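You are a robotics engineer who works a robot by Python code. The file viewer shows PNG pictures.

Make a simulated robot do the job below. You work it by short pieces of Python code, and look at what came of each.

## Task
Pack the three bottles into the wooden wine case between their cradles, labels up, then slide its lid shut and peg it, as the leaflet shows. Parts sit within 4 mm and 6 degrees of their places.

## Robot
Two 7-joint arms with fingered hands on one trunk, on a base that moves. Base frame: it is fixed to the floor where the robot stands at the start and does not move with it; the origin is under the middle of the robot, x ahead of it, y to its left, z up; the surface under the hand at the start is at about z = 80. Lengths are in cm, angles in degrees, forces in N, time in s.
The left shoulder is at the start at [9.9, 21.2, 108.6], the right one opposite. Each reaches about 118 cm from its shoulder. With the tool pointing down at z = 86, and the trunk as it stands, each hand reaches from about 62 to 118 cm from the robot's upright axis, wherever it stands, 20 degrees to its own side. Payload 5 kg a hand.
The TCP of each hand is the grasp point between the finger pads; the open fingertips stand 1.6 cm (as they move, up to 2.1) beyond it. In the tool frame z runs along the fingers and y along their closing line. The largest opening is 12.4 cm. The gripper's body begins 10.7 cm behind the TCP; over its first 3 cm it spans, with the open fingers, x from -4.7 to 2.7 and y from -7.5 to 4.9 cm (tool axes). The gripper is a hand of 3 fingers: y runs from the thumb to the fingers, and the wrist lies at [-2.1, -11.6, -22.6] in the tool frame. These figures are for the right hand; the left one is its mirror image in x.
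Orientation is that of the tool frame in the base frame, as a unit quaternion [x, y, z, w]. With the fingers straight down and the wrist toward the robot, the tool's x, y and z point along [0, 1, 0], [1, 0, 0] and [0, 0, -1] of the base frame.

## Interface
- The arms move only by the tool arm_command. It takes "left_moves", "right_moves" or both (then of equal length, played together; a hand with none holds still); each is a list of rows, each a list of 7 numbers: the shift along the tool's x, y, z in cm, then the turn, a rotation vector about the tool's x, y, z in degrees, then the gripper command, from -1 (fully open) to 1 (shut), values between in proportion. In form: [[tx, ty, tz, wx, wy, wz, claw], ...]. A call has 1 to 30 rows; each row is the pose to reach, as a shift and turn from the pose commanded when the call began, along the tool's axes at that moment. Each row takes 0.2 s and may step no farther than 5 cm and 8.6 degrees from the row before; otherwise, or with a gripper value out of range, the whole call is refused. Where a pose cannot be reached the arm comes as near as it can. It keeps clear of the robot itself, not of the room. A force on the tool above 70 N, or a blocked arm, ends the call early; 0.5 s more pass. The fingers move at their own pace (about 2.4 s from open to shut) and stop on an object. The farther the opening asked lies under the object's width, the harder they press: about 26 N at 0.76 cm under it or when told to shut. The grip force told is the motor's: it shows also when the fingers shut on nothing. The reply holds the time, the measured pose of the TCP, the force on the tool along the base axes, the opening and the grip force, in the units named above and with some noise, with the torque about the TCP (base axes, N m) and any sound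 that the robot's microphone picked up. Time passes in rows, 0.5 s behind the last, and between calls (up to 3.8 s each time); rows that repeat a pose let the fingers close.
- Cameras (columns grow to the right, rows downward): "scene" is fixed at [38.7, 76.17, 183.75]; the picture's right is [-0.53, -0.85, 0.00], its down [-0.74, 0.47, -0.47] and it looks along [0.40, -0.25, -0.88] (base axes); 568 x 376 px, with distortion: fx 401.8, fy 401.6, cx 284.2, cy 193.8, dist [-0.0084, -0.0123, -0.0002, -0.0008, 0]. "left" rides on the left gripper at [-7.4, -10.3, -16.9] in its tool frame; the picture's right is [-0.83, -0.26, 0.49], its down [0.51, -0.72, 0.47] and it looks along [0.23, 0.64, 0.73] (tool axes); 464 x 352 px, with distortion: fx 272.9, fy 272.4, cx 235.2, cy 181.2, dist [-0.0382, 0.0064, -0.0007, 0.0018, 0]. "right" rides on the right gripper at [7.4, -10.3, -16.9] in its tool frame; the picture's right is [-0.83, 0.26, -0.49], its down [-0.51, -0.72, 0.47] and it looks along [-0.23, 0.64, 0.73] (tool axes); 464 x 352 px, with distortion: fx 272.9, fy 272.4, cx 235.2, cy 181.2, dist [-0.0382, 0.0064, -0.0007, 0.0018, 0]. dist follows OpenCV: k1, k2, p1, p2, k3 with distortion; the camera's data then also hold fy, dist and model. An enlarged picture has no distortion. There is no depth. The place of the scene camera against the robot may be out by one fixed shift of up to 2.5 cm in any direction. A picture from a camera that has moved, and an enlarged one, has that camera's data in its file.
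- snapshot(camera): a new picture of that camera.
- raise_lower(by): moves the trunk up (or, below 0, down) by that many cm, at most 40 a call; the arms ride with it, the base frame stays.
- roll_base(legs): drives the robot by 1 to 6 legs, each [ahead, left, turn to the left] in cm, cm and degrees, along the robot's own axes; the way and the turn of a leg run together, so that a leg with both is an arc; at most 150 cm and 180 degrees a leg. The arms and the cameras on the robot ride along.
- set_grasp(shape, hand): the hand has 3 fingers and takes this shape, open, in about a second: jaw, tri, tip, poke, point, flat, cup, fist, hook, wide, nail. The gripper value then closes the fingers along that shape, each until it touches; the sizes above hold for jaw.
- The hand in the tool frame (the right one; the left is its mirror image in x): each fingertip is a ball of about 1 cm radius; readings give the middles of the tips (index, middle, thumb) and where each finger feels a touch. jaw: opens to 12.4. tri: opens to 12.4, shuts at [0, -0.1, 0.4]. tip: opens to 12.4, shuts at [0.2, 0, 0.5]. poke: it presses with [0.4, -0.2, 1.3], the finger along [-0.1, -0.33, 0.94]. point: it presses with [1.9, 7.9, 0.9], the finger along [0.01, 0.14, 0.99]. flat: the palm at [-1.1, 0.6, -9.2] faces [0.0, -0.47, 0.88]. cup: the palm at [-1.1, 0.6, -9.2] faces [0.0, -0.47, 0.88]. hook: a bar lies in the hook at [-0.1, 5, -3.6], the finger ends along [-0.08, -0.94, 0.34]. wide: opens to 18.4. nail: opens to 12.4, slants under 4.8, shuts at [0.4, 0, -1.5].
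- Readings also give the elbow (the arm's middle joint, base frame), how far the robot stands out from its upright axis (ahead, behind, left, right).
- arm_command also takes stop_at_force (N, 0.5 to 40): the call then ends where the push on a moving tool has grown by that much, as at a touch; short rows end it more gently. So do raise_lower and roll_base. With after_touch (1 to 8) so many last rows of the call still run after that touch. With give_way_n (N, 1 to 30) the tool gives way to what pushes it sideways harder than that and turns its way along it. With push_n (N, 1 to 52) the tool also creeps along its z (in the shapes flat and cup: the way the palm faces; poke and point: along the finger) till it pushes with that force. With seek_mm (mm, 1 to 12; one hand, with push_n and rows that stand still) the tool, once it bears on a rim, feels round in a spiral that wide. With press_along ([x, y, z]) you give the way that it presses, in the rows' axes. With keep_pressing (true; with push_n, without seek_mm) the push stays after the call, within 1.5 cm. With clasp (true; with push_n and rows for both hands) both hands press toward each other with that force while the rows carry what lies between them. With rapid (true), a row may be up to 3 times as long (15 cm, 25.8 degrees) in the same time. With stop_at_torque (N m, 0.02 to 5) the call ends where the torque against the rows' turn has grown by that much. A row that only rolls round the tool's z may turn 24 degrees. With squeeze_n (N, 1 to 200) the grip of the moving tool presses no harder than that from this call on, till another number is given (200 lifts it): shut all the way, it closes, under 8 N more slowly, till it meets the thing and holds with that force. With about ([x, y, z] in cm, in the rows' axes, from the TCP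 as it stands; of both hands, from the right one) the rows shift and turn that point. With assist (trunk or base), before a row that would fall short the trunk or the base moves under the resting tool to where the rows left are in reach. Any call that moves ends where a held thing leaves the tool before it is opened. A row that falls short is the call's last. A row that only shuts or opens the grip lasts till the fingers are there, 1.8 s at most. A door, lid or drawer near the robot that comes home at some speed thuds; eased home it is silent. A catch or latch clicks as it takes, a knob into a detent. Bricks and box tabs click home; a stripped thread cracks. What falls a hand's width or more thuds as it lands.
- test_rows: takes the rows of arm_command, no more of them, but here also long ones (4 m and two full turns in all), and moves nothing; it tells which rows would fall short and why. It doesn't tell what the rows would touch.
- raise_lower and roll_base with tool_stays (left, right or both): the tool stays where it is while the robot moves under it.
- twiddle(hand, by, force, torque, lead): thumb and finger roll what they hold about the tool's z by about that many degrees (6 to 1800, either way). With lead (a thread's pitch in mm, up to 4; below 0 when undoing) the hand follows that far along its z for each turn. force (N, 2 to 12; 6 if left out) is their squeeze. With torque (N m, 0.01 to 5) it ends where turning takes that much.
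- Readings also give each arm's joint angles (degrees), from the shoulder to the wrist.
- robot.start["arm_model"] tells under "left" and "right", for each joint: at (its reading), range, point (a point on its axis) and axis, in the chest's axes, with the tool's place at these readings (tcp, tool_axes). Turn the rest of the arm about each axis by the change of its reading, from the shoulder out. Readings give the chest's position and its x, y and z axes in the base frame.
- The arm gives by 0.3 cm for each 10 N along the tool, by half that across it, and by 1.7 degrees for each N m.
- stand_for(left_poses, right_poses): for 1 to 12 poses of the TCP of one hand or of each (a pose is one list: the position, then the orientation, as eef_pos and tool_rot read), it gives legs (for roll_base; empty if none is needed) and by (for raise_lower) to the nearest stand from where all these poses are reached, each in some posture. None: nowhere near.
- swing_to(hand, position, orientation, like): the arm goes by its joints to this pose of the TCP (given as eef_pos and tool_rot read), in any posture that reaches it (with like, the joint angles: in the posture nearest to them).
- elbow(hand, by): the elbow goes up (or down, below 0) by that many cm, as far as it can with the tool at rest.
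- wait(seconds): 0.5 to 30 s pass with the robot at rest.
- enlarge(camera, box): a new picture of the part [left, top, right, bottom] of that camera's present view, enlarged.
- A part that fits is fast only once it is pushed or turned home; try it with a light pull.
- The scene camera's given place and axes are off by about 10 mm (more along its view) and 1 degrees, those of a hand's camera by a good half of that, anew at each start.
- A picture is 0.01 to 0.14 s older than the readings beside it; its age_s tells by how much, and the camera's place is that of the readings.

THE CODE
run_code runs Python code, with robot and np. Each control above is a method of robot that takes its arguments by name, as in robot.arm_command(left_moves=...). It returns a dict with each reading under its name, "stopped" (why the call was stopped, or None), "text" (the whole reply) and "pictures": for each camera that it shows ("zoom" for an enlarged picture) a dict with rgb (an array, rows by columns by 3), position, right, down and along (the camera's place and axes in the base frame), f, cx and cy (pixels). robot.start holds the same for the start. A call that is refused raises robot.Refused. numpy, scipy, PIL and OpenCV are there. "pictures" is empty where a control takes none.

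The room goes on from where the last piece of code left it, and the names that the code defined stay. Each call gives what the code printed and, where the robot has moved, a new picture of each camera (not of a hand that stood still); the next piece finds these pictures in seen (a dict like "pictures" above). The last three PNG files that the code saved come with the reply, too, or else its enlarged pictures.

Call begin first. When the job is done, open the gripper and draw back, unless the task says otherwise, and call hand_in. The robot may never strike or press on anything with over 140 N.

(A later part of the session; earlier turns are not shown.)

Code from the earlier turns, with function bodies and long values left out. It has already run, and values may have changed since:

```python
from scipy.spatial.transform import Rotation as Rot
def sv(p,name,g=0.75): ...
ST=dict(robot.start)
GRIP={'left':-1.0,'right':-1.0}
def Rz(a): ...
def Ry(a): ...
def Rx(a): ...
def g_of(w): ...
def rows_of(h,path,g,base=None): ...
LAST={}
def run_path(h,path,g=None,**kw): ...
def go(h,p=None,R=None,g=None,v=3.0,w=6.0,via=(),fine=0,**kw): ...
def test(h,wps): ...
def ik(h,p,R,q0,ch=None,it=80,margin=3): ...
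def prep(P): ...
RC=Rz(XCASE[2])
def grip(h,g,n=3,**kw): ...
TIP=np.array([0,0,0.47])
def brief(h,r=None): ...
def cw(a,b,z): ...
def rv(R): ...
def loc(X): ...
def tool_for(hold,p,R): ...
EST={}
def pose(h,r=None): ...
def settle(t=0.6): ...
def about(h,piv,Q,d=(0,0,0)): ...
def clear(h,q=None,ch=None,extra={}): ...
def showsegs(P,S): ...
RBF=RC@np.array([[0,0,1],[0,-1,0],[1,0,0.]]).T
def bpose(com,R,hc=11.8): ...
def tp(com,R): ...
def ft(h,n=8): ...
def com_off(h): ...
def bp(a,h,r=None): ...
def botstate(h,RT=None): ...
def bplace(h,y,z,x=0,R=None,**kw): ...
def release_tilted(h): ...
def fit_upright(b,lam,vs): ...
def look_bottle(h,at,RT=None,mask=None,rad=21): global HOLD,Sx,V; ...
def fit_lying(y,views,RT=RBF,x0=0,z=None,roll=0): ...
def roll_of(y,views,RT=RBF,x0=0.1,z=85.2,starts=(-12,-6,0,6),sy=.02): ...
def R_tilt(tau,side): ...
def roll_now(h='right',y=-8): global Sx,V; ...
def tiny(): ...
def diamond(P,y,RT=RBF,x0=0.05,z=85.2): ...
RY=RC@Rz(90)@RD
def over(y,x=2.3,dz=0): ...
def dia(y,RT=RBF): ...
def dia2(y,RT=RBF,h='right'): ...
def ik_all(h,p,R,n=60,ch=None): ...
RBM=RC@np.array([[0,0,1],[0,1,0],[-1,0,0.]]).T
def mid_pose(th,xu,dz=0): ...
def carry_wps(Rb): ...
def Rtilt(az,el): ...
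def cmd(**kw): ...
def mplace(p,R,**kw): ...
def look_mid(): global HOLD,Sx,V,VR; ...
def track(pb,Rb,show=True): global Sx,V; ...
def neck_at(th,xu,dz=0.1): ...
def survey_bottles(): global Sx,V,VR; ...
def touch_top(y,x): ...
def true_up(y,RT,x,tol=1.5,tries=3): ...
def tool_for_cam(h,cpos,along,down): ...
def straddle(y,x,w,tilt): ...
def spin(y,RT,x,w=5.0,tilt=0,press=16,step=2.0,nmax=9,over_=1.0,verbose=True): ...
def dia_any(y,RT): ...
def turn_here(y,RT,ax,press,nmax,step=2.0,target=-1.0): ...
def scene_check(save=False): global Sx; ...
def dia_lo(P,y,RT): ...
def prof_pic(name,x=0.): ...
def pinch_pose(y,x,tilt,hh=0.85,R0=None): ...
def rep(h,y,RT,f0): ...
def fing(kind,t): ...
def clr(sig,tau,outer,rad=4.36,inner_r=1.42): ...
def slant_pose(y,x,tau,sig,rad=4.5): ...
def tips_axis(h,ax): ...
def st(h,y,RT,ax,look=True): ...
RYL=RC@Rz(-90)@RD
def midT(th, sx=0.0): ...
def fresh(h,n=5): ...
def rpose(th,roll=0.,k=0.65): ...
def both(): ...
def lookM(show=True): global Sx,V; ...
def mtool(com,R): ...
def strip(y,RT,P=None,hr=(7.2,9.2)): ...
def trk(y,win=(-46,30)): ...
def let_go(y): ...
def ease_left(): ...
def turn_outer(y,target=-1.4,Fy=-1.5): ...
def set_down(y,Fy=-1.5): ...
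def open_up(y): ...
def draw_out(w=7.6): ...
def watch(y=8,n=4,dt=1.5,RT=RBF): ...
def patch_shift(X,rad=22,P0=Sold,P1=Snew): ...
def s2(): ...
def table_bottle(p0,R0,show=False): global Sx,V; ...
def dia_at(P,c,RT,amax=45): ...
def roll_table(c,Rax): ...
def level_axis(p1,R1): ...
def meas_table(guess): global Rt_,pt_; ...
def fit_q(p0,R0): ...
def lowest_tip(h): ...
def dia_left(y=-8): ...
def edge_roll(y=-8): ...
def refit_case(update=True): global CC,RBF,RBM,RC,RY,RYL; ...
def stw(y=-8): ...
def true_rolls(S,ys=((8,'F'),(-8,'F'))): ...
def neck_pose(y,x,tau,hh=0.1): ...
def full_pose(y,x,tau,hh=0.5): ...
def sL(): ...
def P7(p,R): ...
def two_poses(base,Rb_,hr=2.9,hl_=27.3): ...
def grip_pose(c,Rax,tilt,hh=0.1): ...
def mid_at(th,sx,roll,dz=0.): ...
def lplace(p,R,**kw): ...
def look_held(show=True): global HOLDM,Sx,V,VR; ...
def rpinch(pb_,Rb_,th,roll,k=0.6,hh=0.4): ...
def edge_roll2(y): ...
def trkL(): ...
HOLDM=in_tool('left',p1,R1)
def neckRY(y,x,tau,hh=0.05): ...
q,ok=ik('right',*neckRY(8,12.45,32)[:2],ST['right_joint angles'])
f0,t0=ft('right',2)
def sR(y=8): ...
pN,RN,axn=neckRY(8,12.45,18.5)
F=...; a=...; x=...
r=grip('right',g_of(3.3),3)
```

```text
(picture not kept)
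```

```python
p,R=pose('right'); r=go('right',p-R[:,2]*7.5,R,v=0.9); assert not r['stopped']
pN,RN,axn=neck_pose(-8,12.5,31,0.05); pN=pN+[0,0.1,0]
r=go('right',pN-RN[:,2]*4,RN,g=g_of(3.5),via=[(p-R[:,2]*7.5+[0,0,4],R),(cw(12.4,-2,99),RY),(pN-RN[:,2]*7+[0,0,3],RN),(pN-RN[:,2]*7,RN)],v=2); assert not r['stopped']
print(dia(8),dia(-8)); f0,t0=ft('right',2); fresh('right',3)
r=go('right',pN,RN,v=0.5,stop_at_force=3); assert not r['stopped']; fresh('right',2); print(tips_axis('right',axn),LAST['r'].get('right_touch'),dia(8),dia(-8),ST['time_s'])
def stroke(h,axn,up_deg,back_deg,g_open,w0=0.5):
    p0,R0=pose(h); angs=[0]*5+list(np.linspace(0,up_deg,5)[1:])+[up_deg]+list(np.linspace(up_deg,up_deg-back_deg,4)[1:])+[up_deg-back_deg]*4
    gs=[g_of(w0)]*14+[g_open]*3
    path=[(axn+RC@Rx(t)@RC.T@(p0-axn),RC@Rx(t)@RC.T@R0) for t in angs]
    r=cmd(**{h+'_moves':rows_of(h,path,gs)},squeeze_n=200); GRIP[h]=g_open; return r
a0=float(dia(-8)[0]); r=stroke('right',axn,1.9-a0+0.7,4.1,g_of(3.3)); sR(-8); settle(1); sR(-8); print(LAST['r'].get('right_touch')); tiny()
```

```text
(np.float64(-2.4), np.float64(0.01), 7598) (np.float64(-6.83), np.float64(-0.01), 7542)
[(122.4, 2.75), (-55.7, 2.77)] None (np.float64(-3.53), np.float64(0.01), 7598) (np.float64(-9.41), np.float64(-0.02), 7543) 2402.7
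R F [-0.   0.4 -0.1] T [-0.01, 0.03, -0.01] roll 0.95 x -0.02 7549 tau -23.1 0.1 | other -3.98 2409.1
R F [-0.2 -0.1 -0.1] T [0.03, 0.0, -0.02] roll 0.95 x -0.02 7547 tau -23.1 0.0 | other -3.98 2410.1
None
at 2410 s; pictures: scene, right, a.png
```

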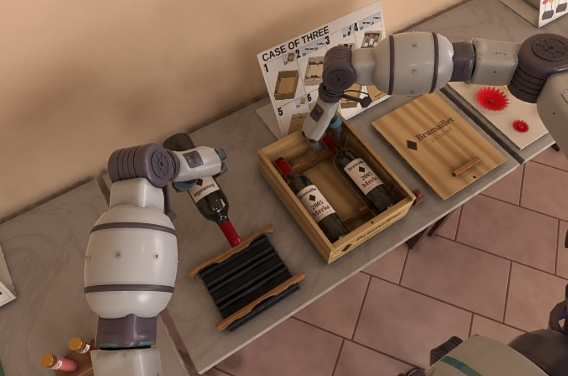

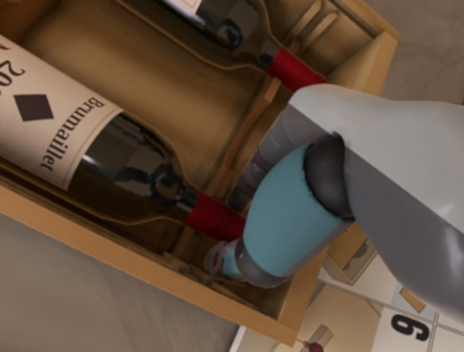

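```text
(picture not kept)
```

```python
p0,R0=pose('right'); angs=[0]*5+[-1.2,-2.4,-2.4,-2.4]
path=[(axn+RC@Rx(t)@RC.T@(p0-axn),RC@Rx(t)@RC.T@R0) for t in angs]
r=cmd(right_moves=rows_of('right',path,g_of(0.5))); GRIP['right']=g_of(0.5); F,a,x=sR(-8)
if a>-1.3:
    p,R=about('right',axn,RC@Rx(np.clip((-1.9-a)*0.9,-2,-0.6))@RC.T); r=run_path('right',[(p,R)]*2); F,a,x=sR(-8)
r=grip('right',g_of(3.3),2); sR(-8); settle(1); sR(-8); print(LAST['r'].get('right_touch')); tiny()
```

```text
R F [-0.5 -0.6 -0.1] T [0.03, -0.02, -0.06] roll -1.24 x -0.0 7567 tau -25.4 26.3 | other -4.85 2413.4
R F [-1.4  0.6  0.3] T [0.05, -0.06, -0.03] roll -1.27 x -0.01 7568 tau -26.0 26.3 | other -4.84 2414.0
R F [-0.3  0.  -1. ] T [-0.02, 0.02, 0.03] roll 2.4 x 0.01 7651 tau -26.0 0.0 | other -5.13 2416.2
R F [-0.3  0.3  0.3] T [0.03, 0.02, -0.01] roll 2.8 x 0.01 7636 tau -26.0 0.0 | other -5.49 2417.2
None
at 2417 s; pictures: scene, right, a.png
```

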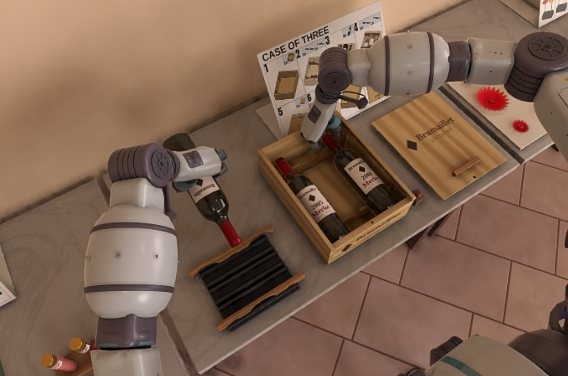

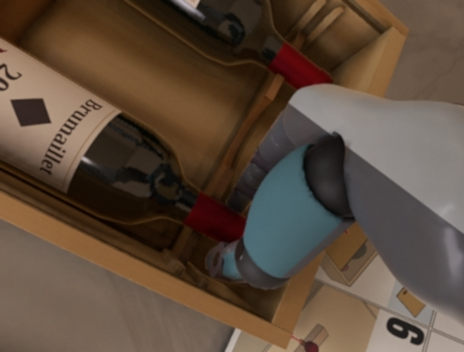

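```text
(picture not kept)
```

```python
a0=float(dia(-8)[0]); print(a0,dia(8),ST['time_s'])
p0,R0=pose('right'); tot=(-2.7-a0)*0.95; angs=[0]*5+list(np.linspace(0,tot,5)[1:])+[tot]*2
path=[(axn+RC@Rx(t)@RC.T@(p0-axn),RC@Rx(t)@RC.T@R0) for t in angs]
r=cmd(right_moves=rows_of('right',path,g_of(0.5))); GRIP['right']=g_of(0.5); F,a,x=sR(-8)
for i in range(2):
    if a<-2.3: break
    p,R=about('right',axn,RC@Rx(np.clip((-2.8-a)*1.0,-2.5,-0.8))@RC.T); r=run_path('right',[(p,R)]*2); F,a,x=sR(-8)
r=grip('right',g_of(3.3),2); sR(-8)
p,R=pose('right'); r=go('right',p-R[:,2]*7.5,R,v=1.5); assert not r['stopped']; settle(1.5); sR(-8); tiny()
```

```text
2.8 (np.float64(-5.49), np.float64(-0.0), 7654) 2417.2
R F [-1.2  1.5 -0.1] T [0.1, 0.04, -0.01] roll -3.01 x -0.14 7583 tau -31.2 26.1 | other -6.3 2420.2
R F [-0.5  0.9 -0.3] T [0.02, 0.0, -0.01] roll -3.75 x -0.14 7550 tau -31.4 0.2 | other -6.92 2422.0
R F [0.1 0.2 0.2] T [0.0, -0.01, -0.02] roll -3.77 x -0.14 7568 tau -31.4 0.0 | other -6.92 2425.2
at 2425 s; pictures: scene, right, a.png
```

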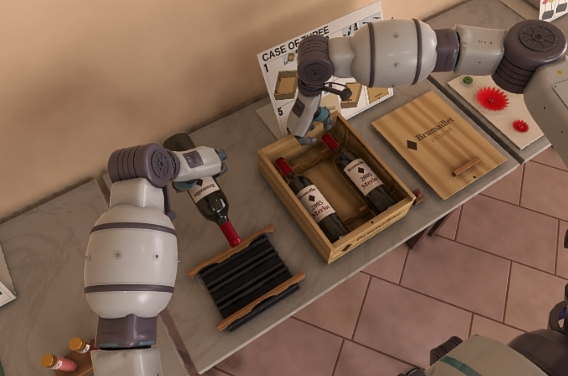

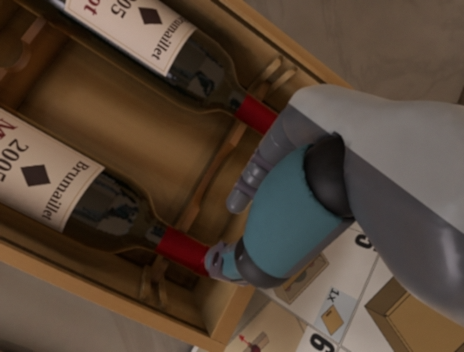

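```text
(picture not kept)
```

```python
pN,RN,axn=neckRY(8,12.5,18.5)
p,R=pose('right'); r=go('right',pN-RN[:,2]*5.5,RN,g=g_of(3.5),via=[(p+[0,0,4],R),(cw(12.4,0,99),RY),(pN-RN[:,2]*7.5+[0,0,3],RN),(pN-RN[:,2]*7.5,RN)],v=2); assert not r['stopped']
fresh('right',4); print(dia(8),dia(-8),ST['time_s'])
def full_stroke(h,p0,R0,axn,up_deg,back_deg):
    def at(t,d=0): Q=RC@Rx(t)@RC.T; R=Q@R0; return axn+Q@(p0-axn)-R[:,2]*d,R
    e=up_deg-back_deg
    seq=[(0,3.5,3.5),(0,2,3.5),(0,0.8,3.5),(0,0.1,3.5),(0,0,3.3)]+[(0,0,0.5)]*4+[(up_deg*k/4,0,0.5) for k in(1,2,3,4,4)]+[(up_deg-back_deg*k/2,0,0.5) for k in(1,2,2)]+[(e,0,3.3)]*2+[(e,d,3.3) for d in(0.8,2.2,4.2,6.5,6.5)]
    r=cmd(**{h+'_moves':rows_of(h,[at(t,d) for t,d,w in seq],[g_of(w) for t,d,w in seq])},squeeze_n=200); GRIP[h]=g_of(3.3); return r
r=full_stroke('right',pN,RN,axn,9.3,4.1); print(r['stopped']); sR(8); settle(1.5); sR(8); print(brief('left')); tiny()
```

```text
(np.float64(-6.9), np.float64(-0.01), 7655) (np.float64(-3.75), np.float64(-0.14), 7554) 2431.7
None
R F [-0.2  0.3 -0.4] T [-0.01, 0.02, 0.01] roll -5.69 x -0.21 7653 tau 23.6 0.0 | other -3.96 2438.4
R F [-0.  -0.1  0.3] T [0.01, 0.02, 0.04] roll -5.69 x -0.21 7655 tau 23.6 0.1 | other -3.96 2439.9
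left p=[93.4  67.25 98.71] z=[ 0.37  0.07 -0.93] y=[ 0.05 -1.   -0.05] F=[0.14, -0.03, -12.09] T=[-0.02, 0.01, 0.01] open=5.97 gf=26.1 q=[99.0, 62.5, -60.5, 95.8, 100.9, -66.9, -66.9] touch=[[-0.93, 3.45, 0.27], [1.48, 3.52, 0.49], [-0.07, -3.6, 0.27]] stop=None
at 2440 s; pictures: scene, right, a.png
```

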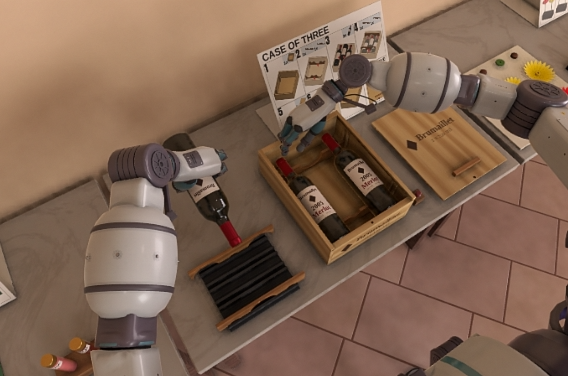

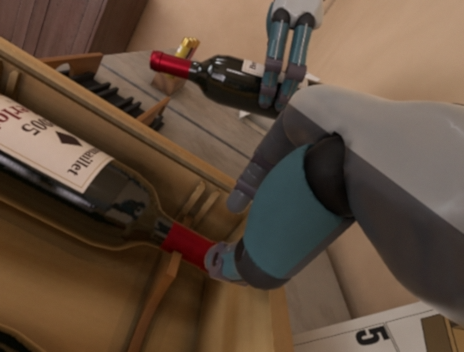

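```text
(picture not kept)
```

```python
def full_stroke(h,p0,R0,axn,up_deg,back_deg,dx=0.):
    def at(t,d=0,s=0): Q=RC@Rx(t)@RC.T; R=Q@R0; return axn+Q@(p0-axn)-R[:,2]*d+RC[:,0]*s*dx,R
    e=up_deg-back_deg
    seq=[(0,3.5,3.5,0),(0,2,3.5,0),(0,0.8,3.5,0),(0,0.1,3.5,0),(0,0,3.3,0)]+[(0,0,0.5,0)]*5+[(up_deg*k/4,0,0.5,k/4) for k in(1,2,3,4,4)]+[(up_deg-back_deg*k/2,0,0.5,1) for k in(1,2,2)]+[(e,0,3.3,1)]*2+[(e,d,3.3,1) for d in(0.8,2.2,4.2,6.5,6.5)]
    r=cmd(**{h+'_moves':rows_of(h,[at(t,d,s) for t,d,w,s in seq],[g_of(w) for t,d,w,s in seq])},squeeze_n=200); GRIP[h]=g_of(3.3); return r
pN,RN,axn=neckRY(8,12.3,18.0)
r=go('right',pN-RN[:,2]*5.5,RN,g=g_of(3.5),v=1); fresh('right',4)
r=full_stroke('right',pN,RN,axn,10.0,3.6,0.38); print(r['stopped']); sR(8); settle(1.5); sR(8); print(dia(-8)); tiny()
```

```text
None
R F [ 0.6 -0.   0.2] T [0.03, 0.02, 0.02] roll 2.96 x -0.07 7694 tau 24.1 0.0 | other -5.21 2449.6
R F [0.2 0.3 0.3] T [-0.04, 0.0, 0.01] roll 2.94 x -0.07 7699 tau 24.1 0.0 | other -5.2 2451.1
(np.float64(-5.21), np.float64(-0.14), 7588)
at 2451 s; pictures: scene, right, a.png
```

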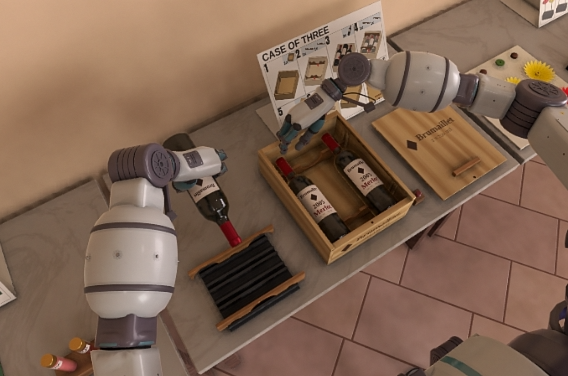

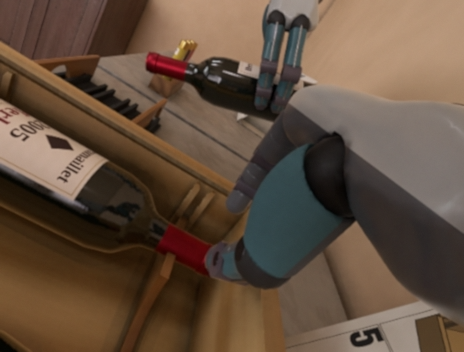

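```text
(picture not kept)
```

```python
def back_stroke(h,p0,R0,axn,deg,dx=0.):
    def at(t,d=0,s=0): Q=RC@Rx(t)@RC.T; R=Q@R0; return axn+Q@(p0-axn)-R[:,2]*d+RC[:,0]*s*dx,R
    seq=[(0,3.5,3.5,0),(0,2,3.5,0),(0,0.8,3.5,0),(0,0.1,3.5,0),(0,0,3.3,0)]+[(0,0,0.5,0)]*4+[(-deg*k/3,0,0.5,k/3) for k in(1,2,3,3)]+[(-deg,0,3.3,1)]*2+[(-deg,d,3.3,1) for d in(0.8,2.2,4.2,6.5,6.5)]
    r=cmd(**{h+'_moves':rows_of(h,[at(t,d,s) for t,d,w,s in seq],[g_of(w) for t,d,w,s in seq])},squeeze_n=200); GRIP[h]=g_of(3.3); return r
pN,RN,axn=neckRY(8,12.35,24.5)
r=go('right',pN-RN[:,2]*5.5,RN,g=g_of(3.5),v=1); fresh('right',4)
r=back_stroke('right',pN,RN,axn,5.8,0.15); print(r['stopped']); sR(8); settle(1.5); sR(8); print(dia(-8)); tiny()
```

```text
None
R F [-0.  -0.   0.6] T [0.0, 0.01, 0.0] roll -2.32 x -0.22 7669 tau 18.5 0.1 | other -6.78 2460.0
R F [-0.1  0.2  0.1] T [-0.01, 0.01, -0.04] roll -2.31 x -0.22 7670 tau 18.5 0.0 | other -6.79 2461.5
(np.float64(-6.79), np.float64(-0.15), 7608)
at 2461 s; pictures: scene, right, a.png
```

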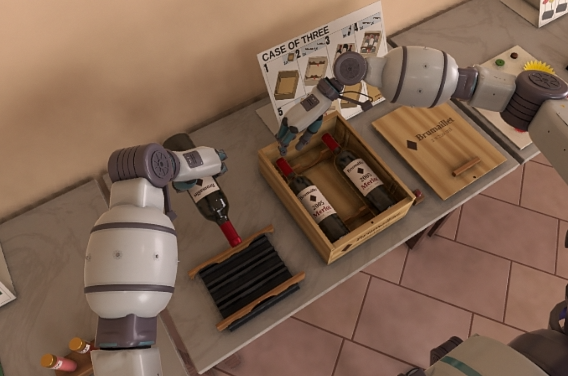

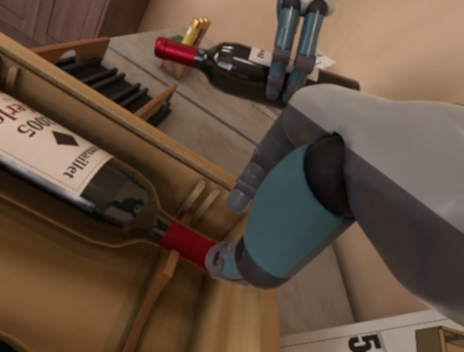

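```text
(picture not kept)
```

```python
def two_part(h,p0,R0,axn,y,up_deg,target,dx):
    def at(t,d=0,s=0): Q=RC@Rx(t)@RC.T; R=Q@R0; return axn+Q@(p0-axn)-R[:,2]*d+RC[:,0]*s*dx,R
    seq=[(0,3.5,3.5,0),(0,2,3.5,0),(0,0.8,3.5,0),(0,0.1,3.5,0),(0,0,3.3,0)]+[(0,0,0.5,0)]*4+[(up_deg*k/4,0,0.5,k/4) for k in(1,2,3,4)]
    r=cmd(**{h+'_moves':rows_of(h,[at(t,d,s) for t,d,w,s in seq],[g_of(w) for t,d,w,s in seq])},squeeze_n=200); GRIP[h]=g_of(0.5); assert not r['stopped']
    a,x,_=dia(y); b=float(np.clip(a-target+0.2,2.5,9)); print('peak',a,x,'back',b); base=at(up_deg,0,1); e=up_deg-b; s1=1+np.clip(-x,-.15,.15)/dx
    seq=[(up_deg-b*k/3,0,0.5,s1) for k in(1,2,3,3)]+[(e,0,3.3,s1)]*2+[(e,d,3.3,s1) for d in(0.8,2.2,4.2,6.5,6.5)]
    r=cmd(**{h+'_moves':rows_of(h,[at(t,d,s) for t,d,w,s in seq],[g_of(w) for t,d,w,s in seq],base)}); GRIP[h]=g_of(3.3); EST.pop(h,None); return r
pN,RN,axn=neck_pose(-8,12.35,32,0.05); pN=pN+[0,0.1,0]
p,R=pose('right'); r=go('right',pN-RN[:,2]*5.5,RN,g=g_of(3.5),via=[(p+[0,0,5],R),(cw(12.4,-2,99),RY),(pN-RN[:,2]*7.5+[0,0,3],RN),(pN-RN[:,2]*7.5,RN)],v=2); assert not r['stopped']
fresh('right',4); print(dia(8),dia(-8),ST['time_s'])
r=two_part('right',pN,RN,axn,-8,11.0,-2.7,0.3); print(r['stopped']); sR(-8); settle(1.5); sR(-8); print(dia(8),brief('left')); tiny()
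```

```text
(np.float64(-2.34), np.float64(-0.23), 7687) (np.float64(-6.79), np.float64(-0.15), 7609) 2468.3
peak 1.01 0.05 back 3.91
None
R F [0.6 0.1 0.2] T [-0.01, 0.02, 0.01] roll -3.11 x 0.08 7578 tau -25.0 0.1 | other -4.89 2475.7
R F [0.2 0.  0. ] T [-0.01, -0.01, 0.02] roll -3.12 x 0.08 7574 tau -25.0 0.1 | other -4.89 2477.2
(np.float64(-4.89), np.float64(-0.23), 7693) left p=[93.51 67.22 98.73] z=[ 0.37  0.07 -0.93] y=[ 0.05 -1.   -0.05] F=[0.11, 0.23, -12.3] T=[-0.06, -0.02, 0.01] open=6.1 gf=25.7 q=[99.0, 62.4, -60.2, 95.8, 100.9, -67.1, -66.8] touch=[[-0.91, 3.44, 0.28], [1.54, 3.44, 0.49], [-0.14, -3.58, 0.36]] stop=None
at 2477 s; pictures: scene, right, a.png
```

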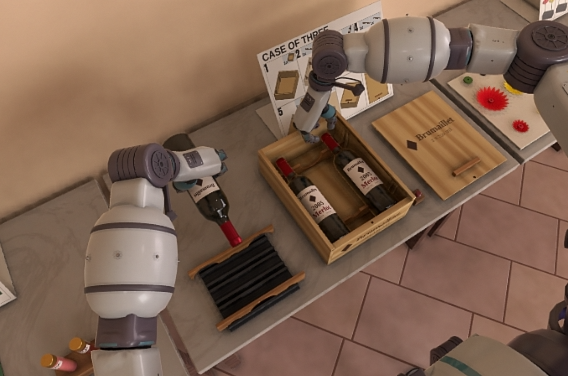

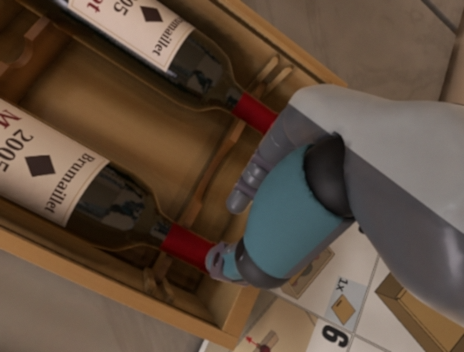

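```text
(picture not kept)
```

```python
p,R=pose('right'); r=go('right',cw(4,-22,110),RY,via=[(p+[0,0,8],R)],v=3); assert not r['stopped']
S=refit_case(); print(dia(8),dia(-8))
PIV=cw(-10.76,0,83.78); TH=21.; SX=0.42; ROLL=5.0
pb,Rb=mid_at(TH,SX,ROLL,5.0)
r=lplace(pb,Rb,via=[tool_for(HOLDM,pb+[6,26,6],Rb),tool_for(HOLDM,pb+[0,12,7],Rb),tool_for(HOLDM,pb+[0,0,6],Rb)],v=1.8); assert not r['stopped']; print(brief('left'))
p1,R1=look_held(); print(dia(-8))
```

```text
case step [0.   0.   0.03] now [80.91 35.19  0.  ] 0.75
(np.float64(-4.87), np.float64(-0.23), 7693) (np.float64(-3.09), np.float64(0.08), 7590)
left p=[83.4  35.07 95.37] z=[ 0.37  0.1  -0.92] y=[ 0.06 -0.99 -0.08] F=[1.1, 0.2, -11.6] T=[0.01, 0.02, 0.0] open=6.1 gf=25.9 q=[101.5, 42.0, -70.4, 117.1, 71.0, -65.3, -21.6] touch=[[-0.85, 3.52, 0.27], [1.46, 3.48, 0.55], [-0.11, -3.57, 0.4]] stop=None
n 57 med 0.08 x [-0.06  0.01  0.05]
n 183 med 0.49 x [ 0.03 -0.06 -0.04]
n 256 med 0.22 x [-0.11 -0.07  0.17  0.89  4.18  1.8 ]
scene+right: base [13.41 -0.05 98.39] tip [-15.28  -0.32  89.79] [0.96 4.23 1.96]
n 259 med 0.23 x [ 0.01  0.06  0.    0.23 -0.02 -0.9 ]
com in tool [ 0.13 -0.05  0.25] base [13.41  0.06 98.39] tip [-15.28  -0.33  89.79] err [ 0.19  0.06 -0.95] [-0.53 -0.33  1.18] [1.16 4.22 1.05]
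(np.float64(-3.13), np.float64(0.08), 7592)
at 2490 s; pictures: scene, right, left, a.png
```

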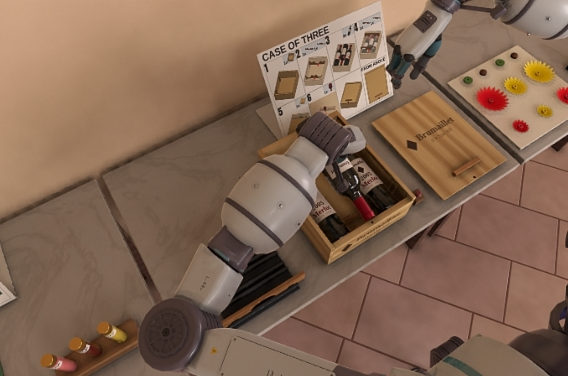

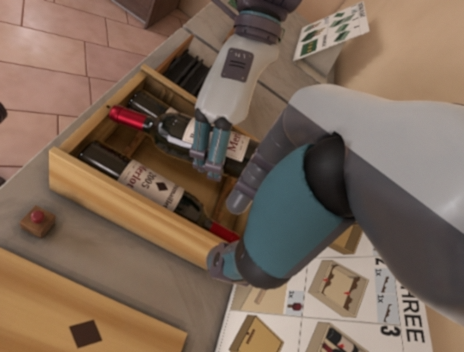

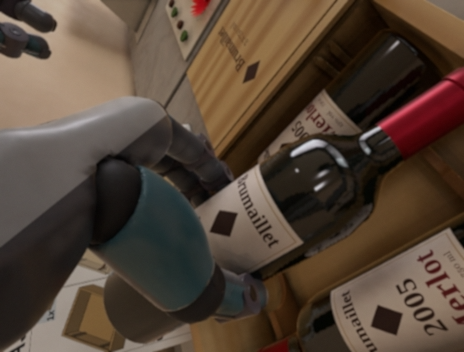

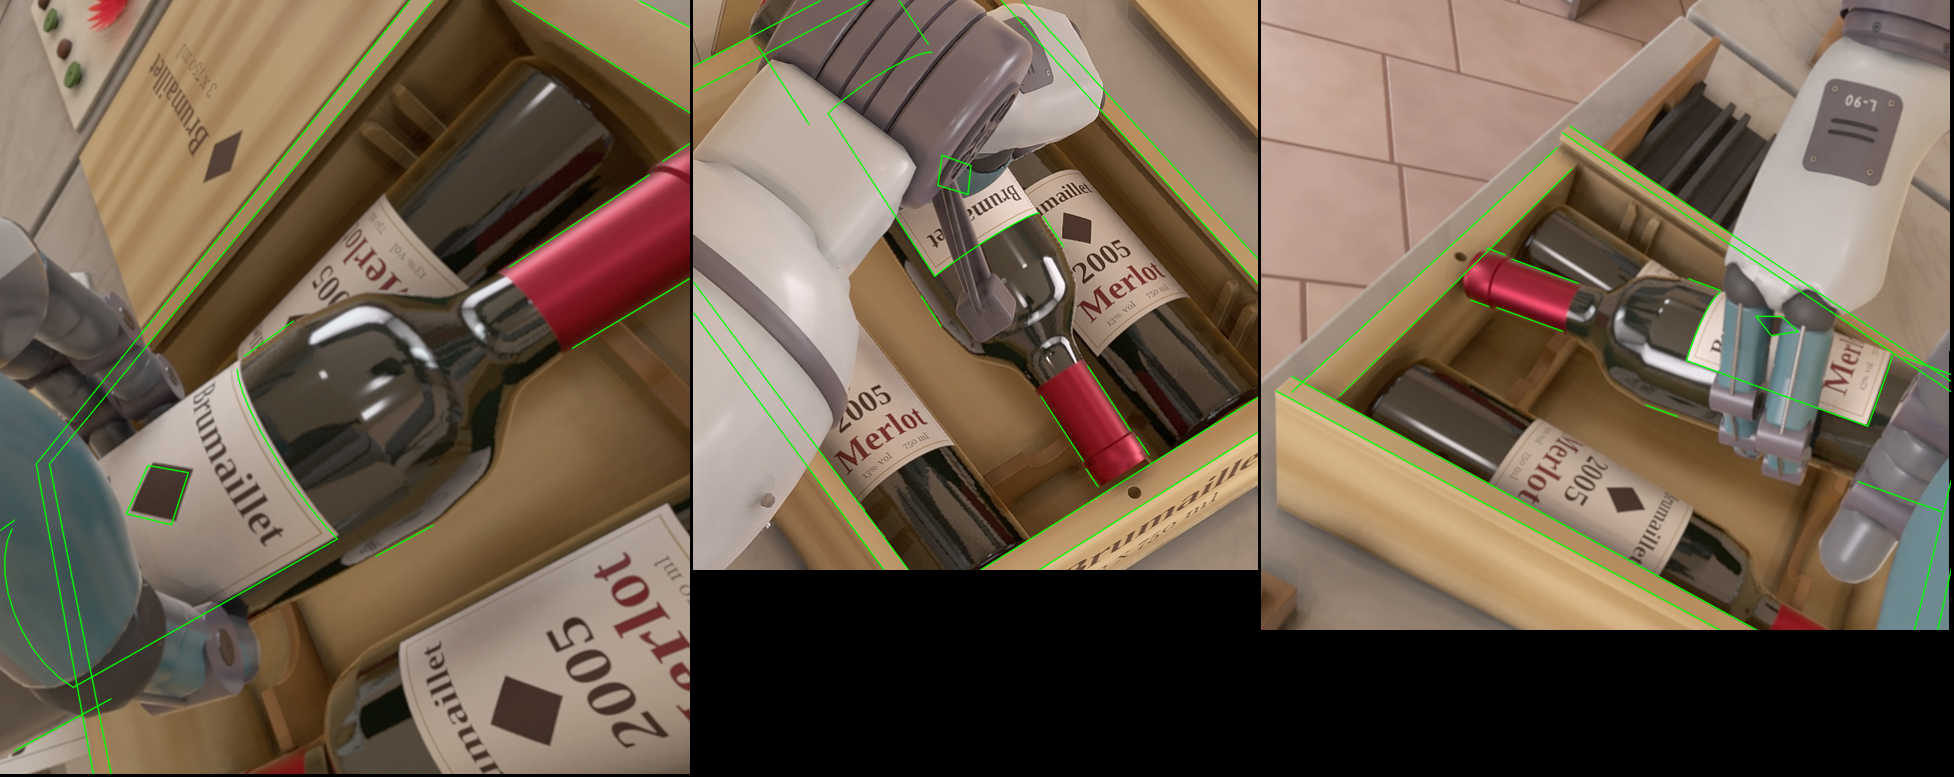

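```python
ROLL=6.5; SX=0.6
pb,Rb=mid_at(TH,SX,ROLL,1.6)
r=lplace(pb,Rb,via=[tool_for(HOLDM,pb+[0.1,0,3.6],Rb)],v=0.8,w=2,stop_at_force=4); assert not r['stopped']; print(brief('left'))
p1,R1=look_held(); print(dia(-8),edge_roll2(8))
```

```text
left p=[83.62 35.15 92.12] z=[ 0.43  0.09 -0.9 ] y=[ 0.06 -1.   -0.08] F=[0.4, -0.2, -11.7] T=[-0.03, 0.03, 0.0] open=6.1 gf=25.8 q=[98.1, 42.9, -71.6, 118.5, 64.3, -61.9, -22.3] touch=[[-0.92, 3.51, 0.32], [1.49, 3.5, 0.5], [-0.08, -3.62, 0.41]] stop=None
n 24 med 0.14 x [ 0.   -0.01  0.03]
n 180 med 0.5 x [ 0.02 -0.04 -0.06]
n 253 med 0.49 x [ 0.01 -0.06 -0.07 -0.39 -0.79  1.07]
scene+right: base [13.4  -0.13 96.1 ] tip [-14.46  -0.04  85.1 ] [-0.24 -0.53  0.88]
n 260 med 0.71 x [-0.02  0.04  0.   -0.26 -0.29 -0.58]
com in tool [ 0.2  -0.03  0.25] base [13.38 -0.14 96.15] tip [-14.41   0.07  84.99] err [-0.02 -0.14  0.2 ] [ 0.15  0.07 -0.22] [-0.5  -0.82  0.31]
(np.float64(-3.17), np.float64(0.08), 7610) 26.0
at 2494 s; pictures: scene, left, a.png
```

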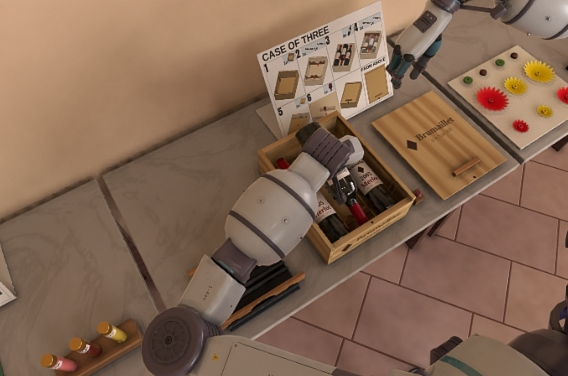

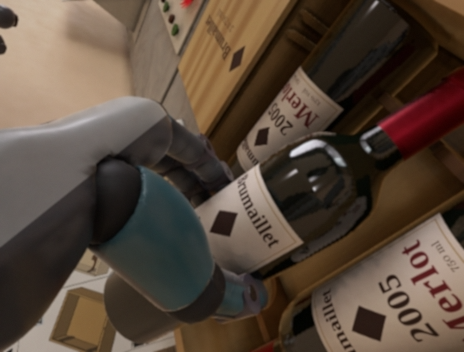

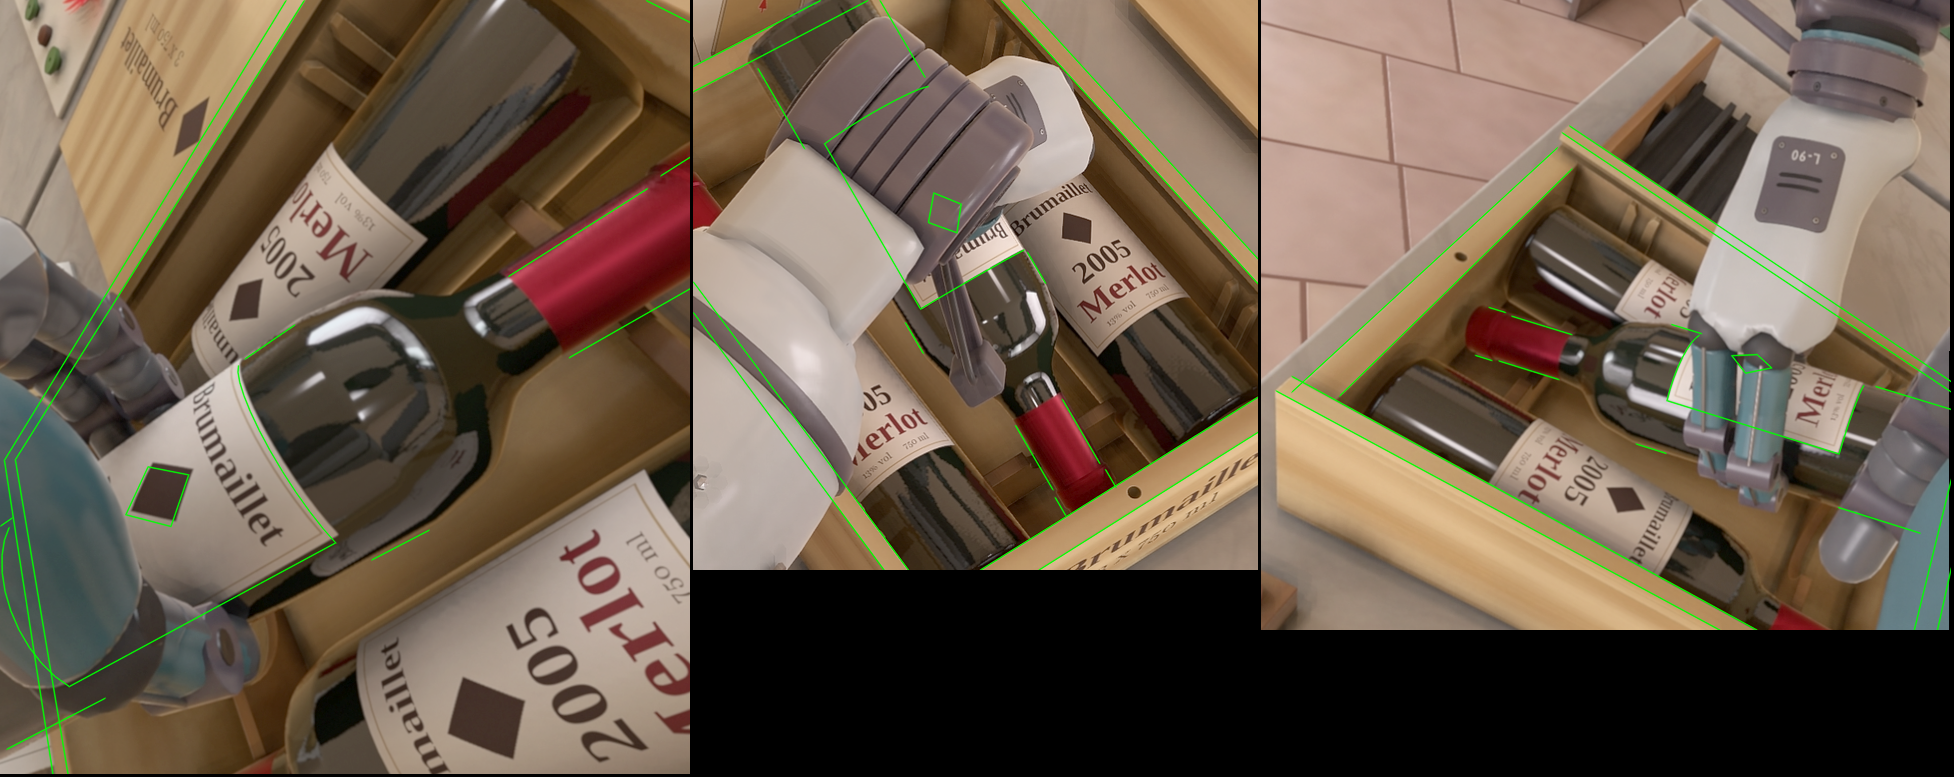

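```python
pM=cw(13.4,-0.13,96.1); aM=cw(-14.46,-0.02,85.08)-pM; aM/=np.linalg.norm(aM); THM=np.degrees(np.arcsin(-aM[2])); RLM=7.2; RM_=RC@Ry(-THM)@RC.T@RBM@Rz(RLM); print(THM)
pR,RR_=rpinch(pM,RM_,THM,3.5)
wps=[(cw(14,-10,109),RY),(pR-RR_[:,2]*7+[2,0,0],RR_),(pR-RR_[:,2]*4,RR_),(pR,RR_)]
r=go('right',*wps[2],via=wps[:2],g=g_of(8.2),v=3); assert not r['stopped']
f0,t0=ft('right',2); fresh('right',3)
r=go('right',pR,RR_,v=0.6,stop_at_force=3); assert not r['stopped']; print(loc(fresh('right',3)[0]),loc(pR))
r=grip('right',g_of(7.3),2,squeeze_n=24); r=grip('right',g_of(5.0),7,squeeze_n=24); print(brief('right'),r['right_fingertips']); settle(0.5); both(); print(brief('left'),dia(-8))
fresh('right',3); fresh('left',3)
pR0,RR0=pose('right'); pL0,RL0=pose('left'); TM0=pR0+RR0@TIP; offB=RM_.T@(TM0-pM); print('pinch in bottle frame',offB)
def rcmd(th,roll,sag=0.25):
    sx=0.38*np.sin(np.radians(th))/np.sin(np.radians(THM)); b,Rb_=mid_at(th,sx,roll)
    R=RC@Ry(-0.6*th)@Rx(-(roll-RLM))@Ry(0.6*THM)@RC.T@RR0
    return b+Rb_@offB-R@TIP+[0,0,sag],R
d1=rcmd(THM,RLM,0)[0]-pR0; print('first descent',RC.T@d1,'end',loc(rcmd(0,2.3,0)[0]),rv(RC.T@rcmd(0,2.3,0)[1]@RY.T@RC))
Lp=[(pL0+d1*k,RL0) for k in(.4,.8,1)]+[(pL0+d1-[0,0,0.33],RL0)]*3+[(pL0+d1-[0,0,0.3]-RL0[:,2]*d,RL0) for d in(0.7,1.8,3.2,4.8,6.4,7.5)]
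Lg=[GRIP['left']]*4+[g_of(7.7)]*8
Rp=[(pR0+d1*k,RR0) for k in(.4,.8,1)]+[rcmd(THM,RLM)]*4
ths=THM*np.array([.95,.85,.73,.6,.47,.35,.24,.15,.08,.035,.012]); Rp+=[rcmd(t,2.3+(RLM-2.3)*min(1,t/THM*1.1)) for t in ths]+[rcmd(0,2.3,0.2)]*2
Lp+=[Lp[-1]]*(len(Rp)-len(Lp)); Lg+=[Lg[-1]]*(len(Rp)-len(Lg))
LM,RMv=rows_of('left',Lp,Lg),rows_of('right',Rp,GRIP['right']); print(len(LM),robot.test_rows(left_moves=LM,right_moves=RMv)['text']); tiny()
```

```text
21.58108065821681
[10.7   0.12 96.01] [10.59  0.07 95.91]
right p=[91.61 35.46 95.94] z=[ 0.23 -0.06 -0.97] y=[ 0.    1.   -0.06] F=[0.36, 0.96, -0.16] T=[-0.02, -0.01, 0.04] open=6.39 gf=23.6 q=[118.4, 35.1, -89.9, 96.6, 96.3, -54.4, -35.7] touch=[[-0.03, 3.66, 0.6], None, [0.04, -3.5, 0.52]] stop=None [[0.03, 4.29, 0.5], [-1.26, -0.27, -7.14], [-0.01, -4.23, 0.39]]
L [ -0.6  -1.2 -12.3] [0.01, 0.03, -0.07] 6.12 R [0.7 1.4 0.1] [0.02, -0.05, 0.01] 6.39 23.9
left p=[83.65 35.19 92.07] z=[ 0.43  0.1  -0.9 ] y=[ 0.05 -1.   -0.08] F=[-0.43, -1.07, -12.35] T=[0.01, 0.03, -0.07] open=6.12 gf=26.4 q=[97.9, 42.9, -72.1, 118.4, 64.1, -61.4, -22.5] touch=[[-0.92, 3.45, 0.31], [1.46, 3.5, 0.49], [-0.15, -3.6, 0.33]] stop=None (np.float64(-3.16), np.float64(0.08), 7607)
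pinch in bottle frame [0.37 0.22 2.66]
first descent [-0.33  0.13 -1.52] end [12.35  0.22 86.03] [ 1.53 -0.23 -0.06]
20 every row is in reach
left fingertips at the last pose, as now bent (base frame): [[79.5, 30.4, 95.8], [81.8, 30.4, 96.9], [79.7, 38.8, 96.9]]
right fingertips at the last pose, as now bent (base frame): [[93.1, 39.7, 85.8], [94.4, 35.0, 93.3], [93.2, 31.2, 85.8]]
at 2512 s; pictures: scene, right, a.png
```

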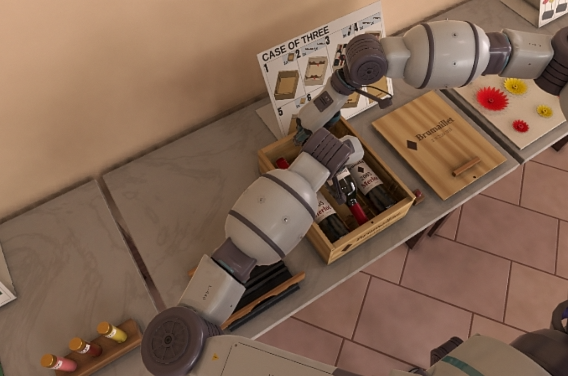

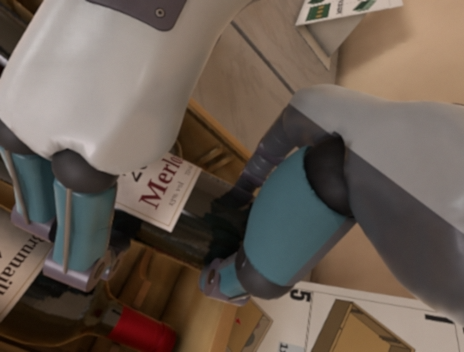

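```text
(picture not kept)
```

```python
def rcmd(th,roll,sag=0.25):
    k=th/THM; sx=0.40*np.sin(np.radians(th))/np.sin(np.radians(THM)); b,Rb_=mid_at(th,sx,roll,sx*np.tan(np.radians(th)))
    R=RC@Ry(-0.6*th)@Rx(-(roll-RLM))@Ry(0.6*THM)@RC.T@RR0
    return b+Rb_@(offB*[1,0,1]+[0,0.09*k,0])-R@TIP+[0,0,sag],R
d1=rcmd(THM,RLM,0)[0]-pR0; print(RC.T@d1,loc(rcmd(0,2.3,0)[0]))
Lp=[(pL0+d1*k,RL0) for k in(.4,.8,1)]+[(pL0+d1-[0,0,0.33],RL0)]*2+[(pL0+d1-[0,0,0.3]-RL0[:,2]*d,RL0) for d in(0.5,1.6,3.0,4.6,6.2,7.5)]
Lg=[GRIP['left']]*4+[g_of(7.7)]*7
Rp=[(pR0+d1*k,RR0) for k in(.4,.8,1)]+[rcmd(THM,RLM)]*3
ths=THM*np.array([.96,.87,.75,.62,.48,.35,.24,.15,.08,.035,.012]); Rp+=[rcmd(t,2.3+(RLM-2.3)*min(1,t/THM*1.1)) for t in ths]+[rcmd(0,2.3,0.15)]*2
Lp+=[Lp[-1]]*(len(Rp)-len(Lp)); Lg+=[Lg[-1]]*(len(Rp)-len(Lg))
t_=ST['time_s']; r=cmd(left_moves=rows_of('left',Lp,Lg),right_moves=rows_of('right',Rp,GRIP['right'])); GRIP['left']=Lg[-1]; print(r['stopped'],ST['time_s']-t_)
F=np.array(r.get('right_mean force',r['right_force']))-f0; print(F,brief('right'))
if not r['stopped'] and abs(F[2])<7.5 and abs(F[1])<5:
    p,R=pose('right'); dz=float(np.clip(F[2]*0.03,-0.2,0.1))
    rows=rows_of('right',[(p+[0,0,dz],R)]*3+[(p+[0,0,dz+d],R) for d in(0.6,1.8,3.5,5.5,5.5)],[GRIP['right']]+[g_of(7.5)]*7)
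    r=cmd(right_moves=rows); GRIP['right']=g_of(7.5); print(r['stopped'],ST['time_s']-t_)
    settle(1.0); print(dia(-8),edge_roll2(8))
tiny()
```

```text
[-0.32  0.   -1.34] [12.35  0.   86.04]
None 5.199999999999818
[ 0.52 -0.05  0.53] right p=[93.12 35.15 86.34] z=[-0.    0.02 -1.  ] y=[-0.01  1.    0.02] F=[0.3, -0.1, 0.4] T=[-0.05, 0.12, 0.02] open=6.31 gf=24.0 q=[109.0, 30.8, -87.8, 82.1, 109.0, -57.5, -48.6] touch=[[0.03, 3.64, 0.61], None, [-0.01, -3.5, 0.54]] stop=None
None 8.0
(np.float64(-7.6), np.float64(0.5), 12933) 54.25
at 2521 s; pictures: scene, right, left, a.png
```

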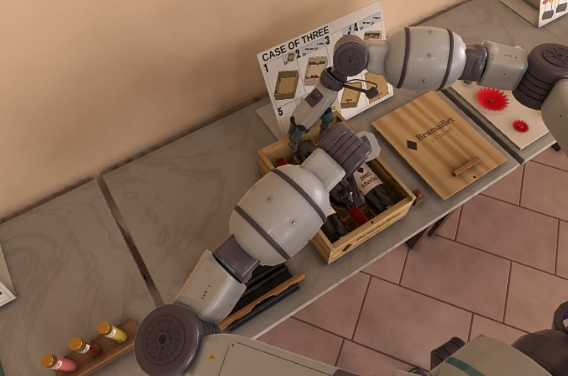

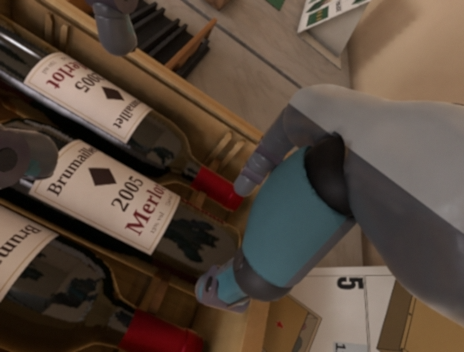

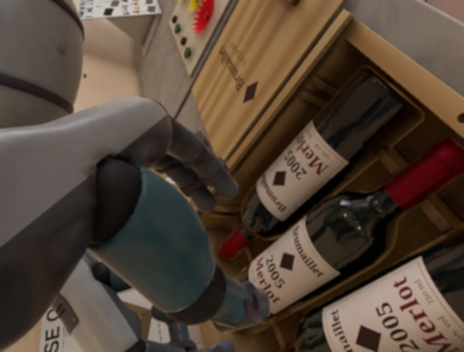

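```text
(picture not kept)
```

```python
p,R=pose('left'); r=go('left',cw(-4,36,108),RYL,via=[(p+[-2,3,6],R)],v=3); assert not r['stopped']
p,R=pose('right'); r=go('right',cw(4,-22,110),RY,via=[(p+[0,0,9],R)],v=3); assert not r['stopped']
def labels(show=False):
    S=refit_case(); print(ST['time_s'],[(y,[float(v) for v in diamond(S,y,RT)]) for y,RT in((8,RBF),(0,RBM),(-8,RBF))]); sv(S,'a.png') if show else tiny(); return S
S=labels(True)
```

```text
case step [ 0.   -0.   -0.01] now [80.91 35.19  0.  ] 0.75
2528.7 [(8, [-6.29, -0.22, 7692.0]), (0, [0.66, 0.28, 7666.0]), (-8, [-4.58, 0.08, 7599.0])]
at 2529 s; pictures: scene, right, left, a.png
```

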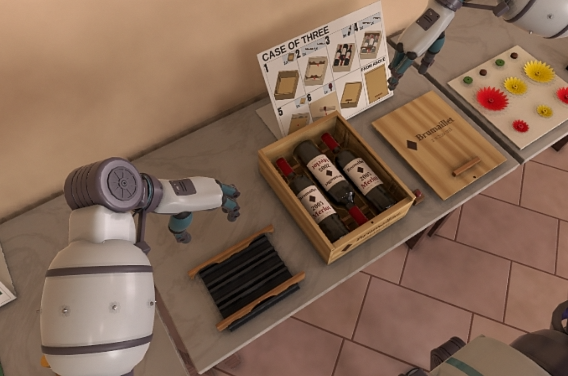

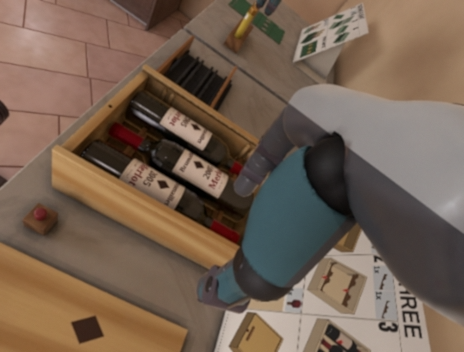

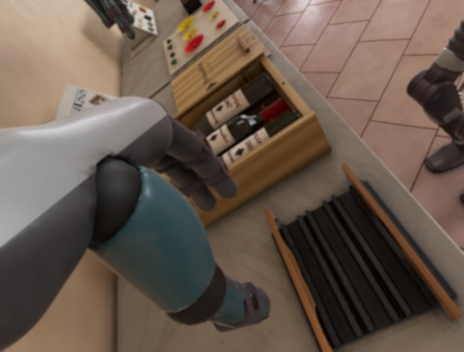

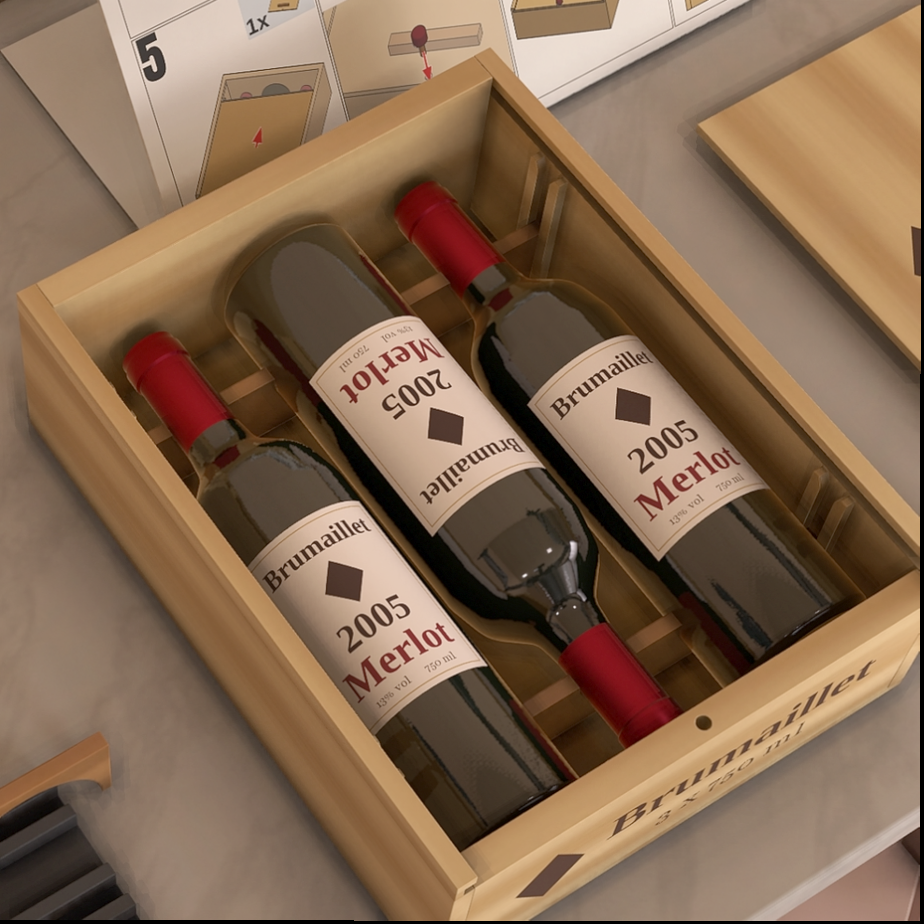

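```python
import inspect
r=robot.snapshot(camera='scene')
from PIL import Image
Image.fromarray(r['pictures']['scene']['rgb']).resize((1136,752),Image.LANCZOS).save('s0.png')
```

```text
at 2529 s; pictures: s0.png
```

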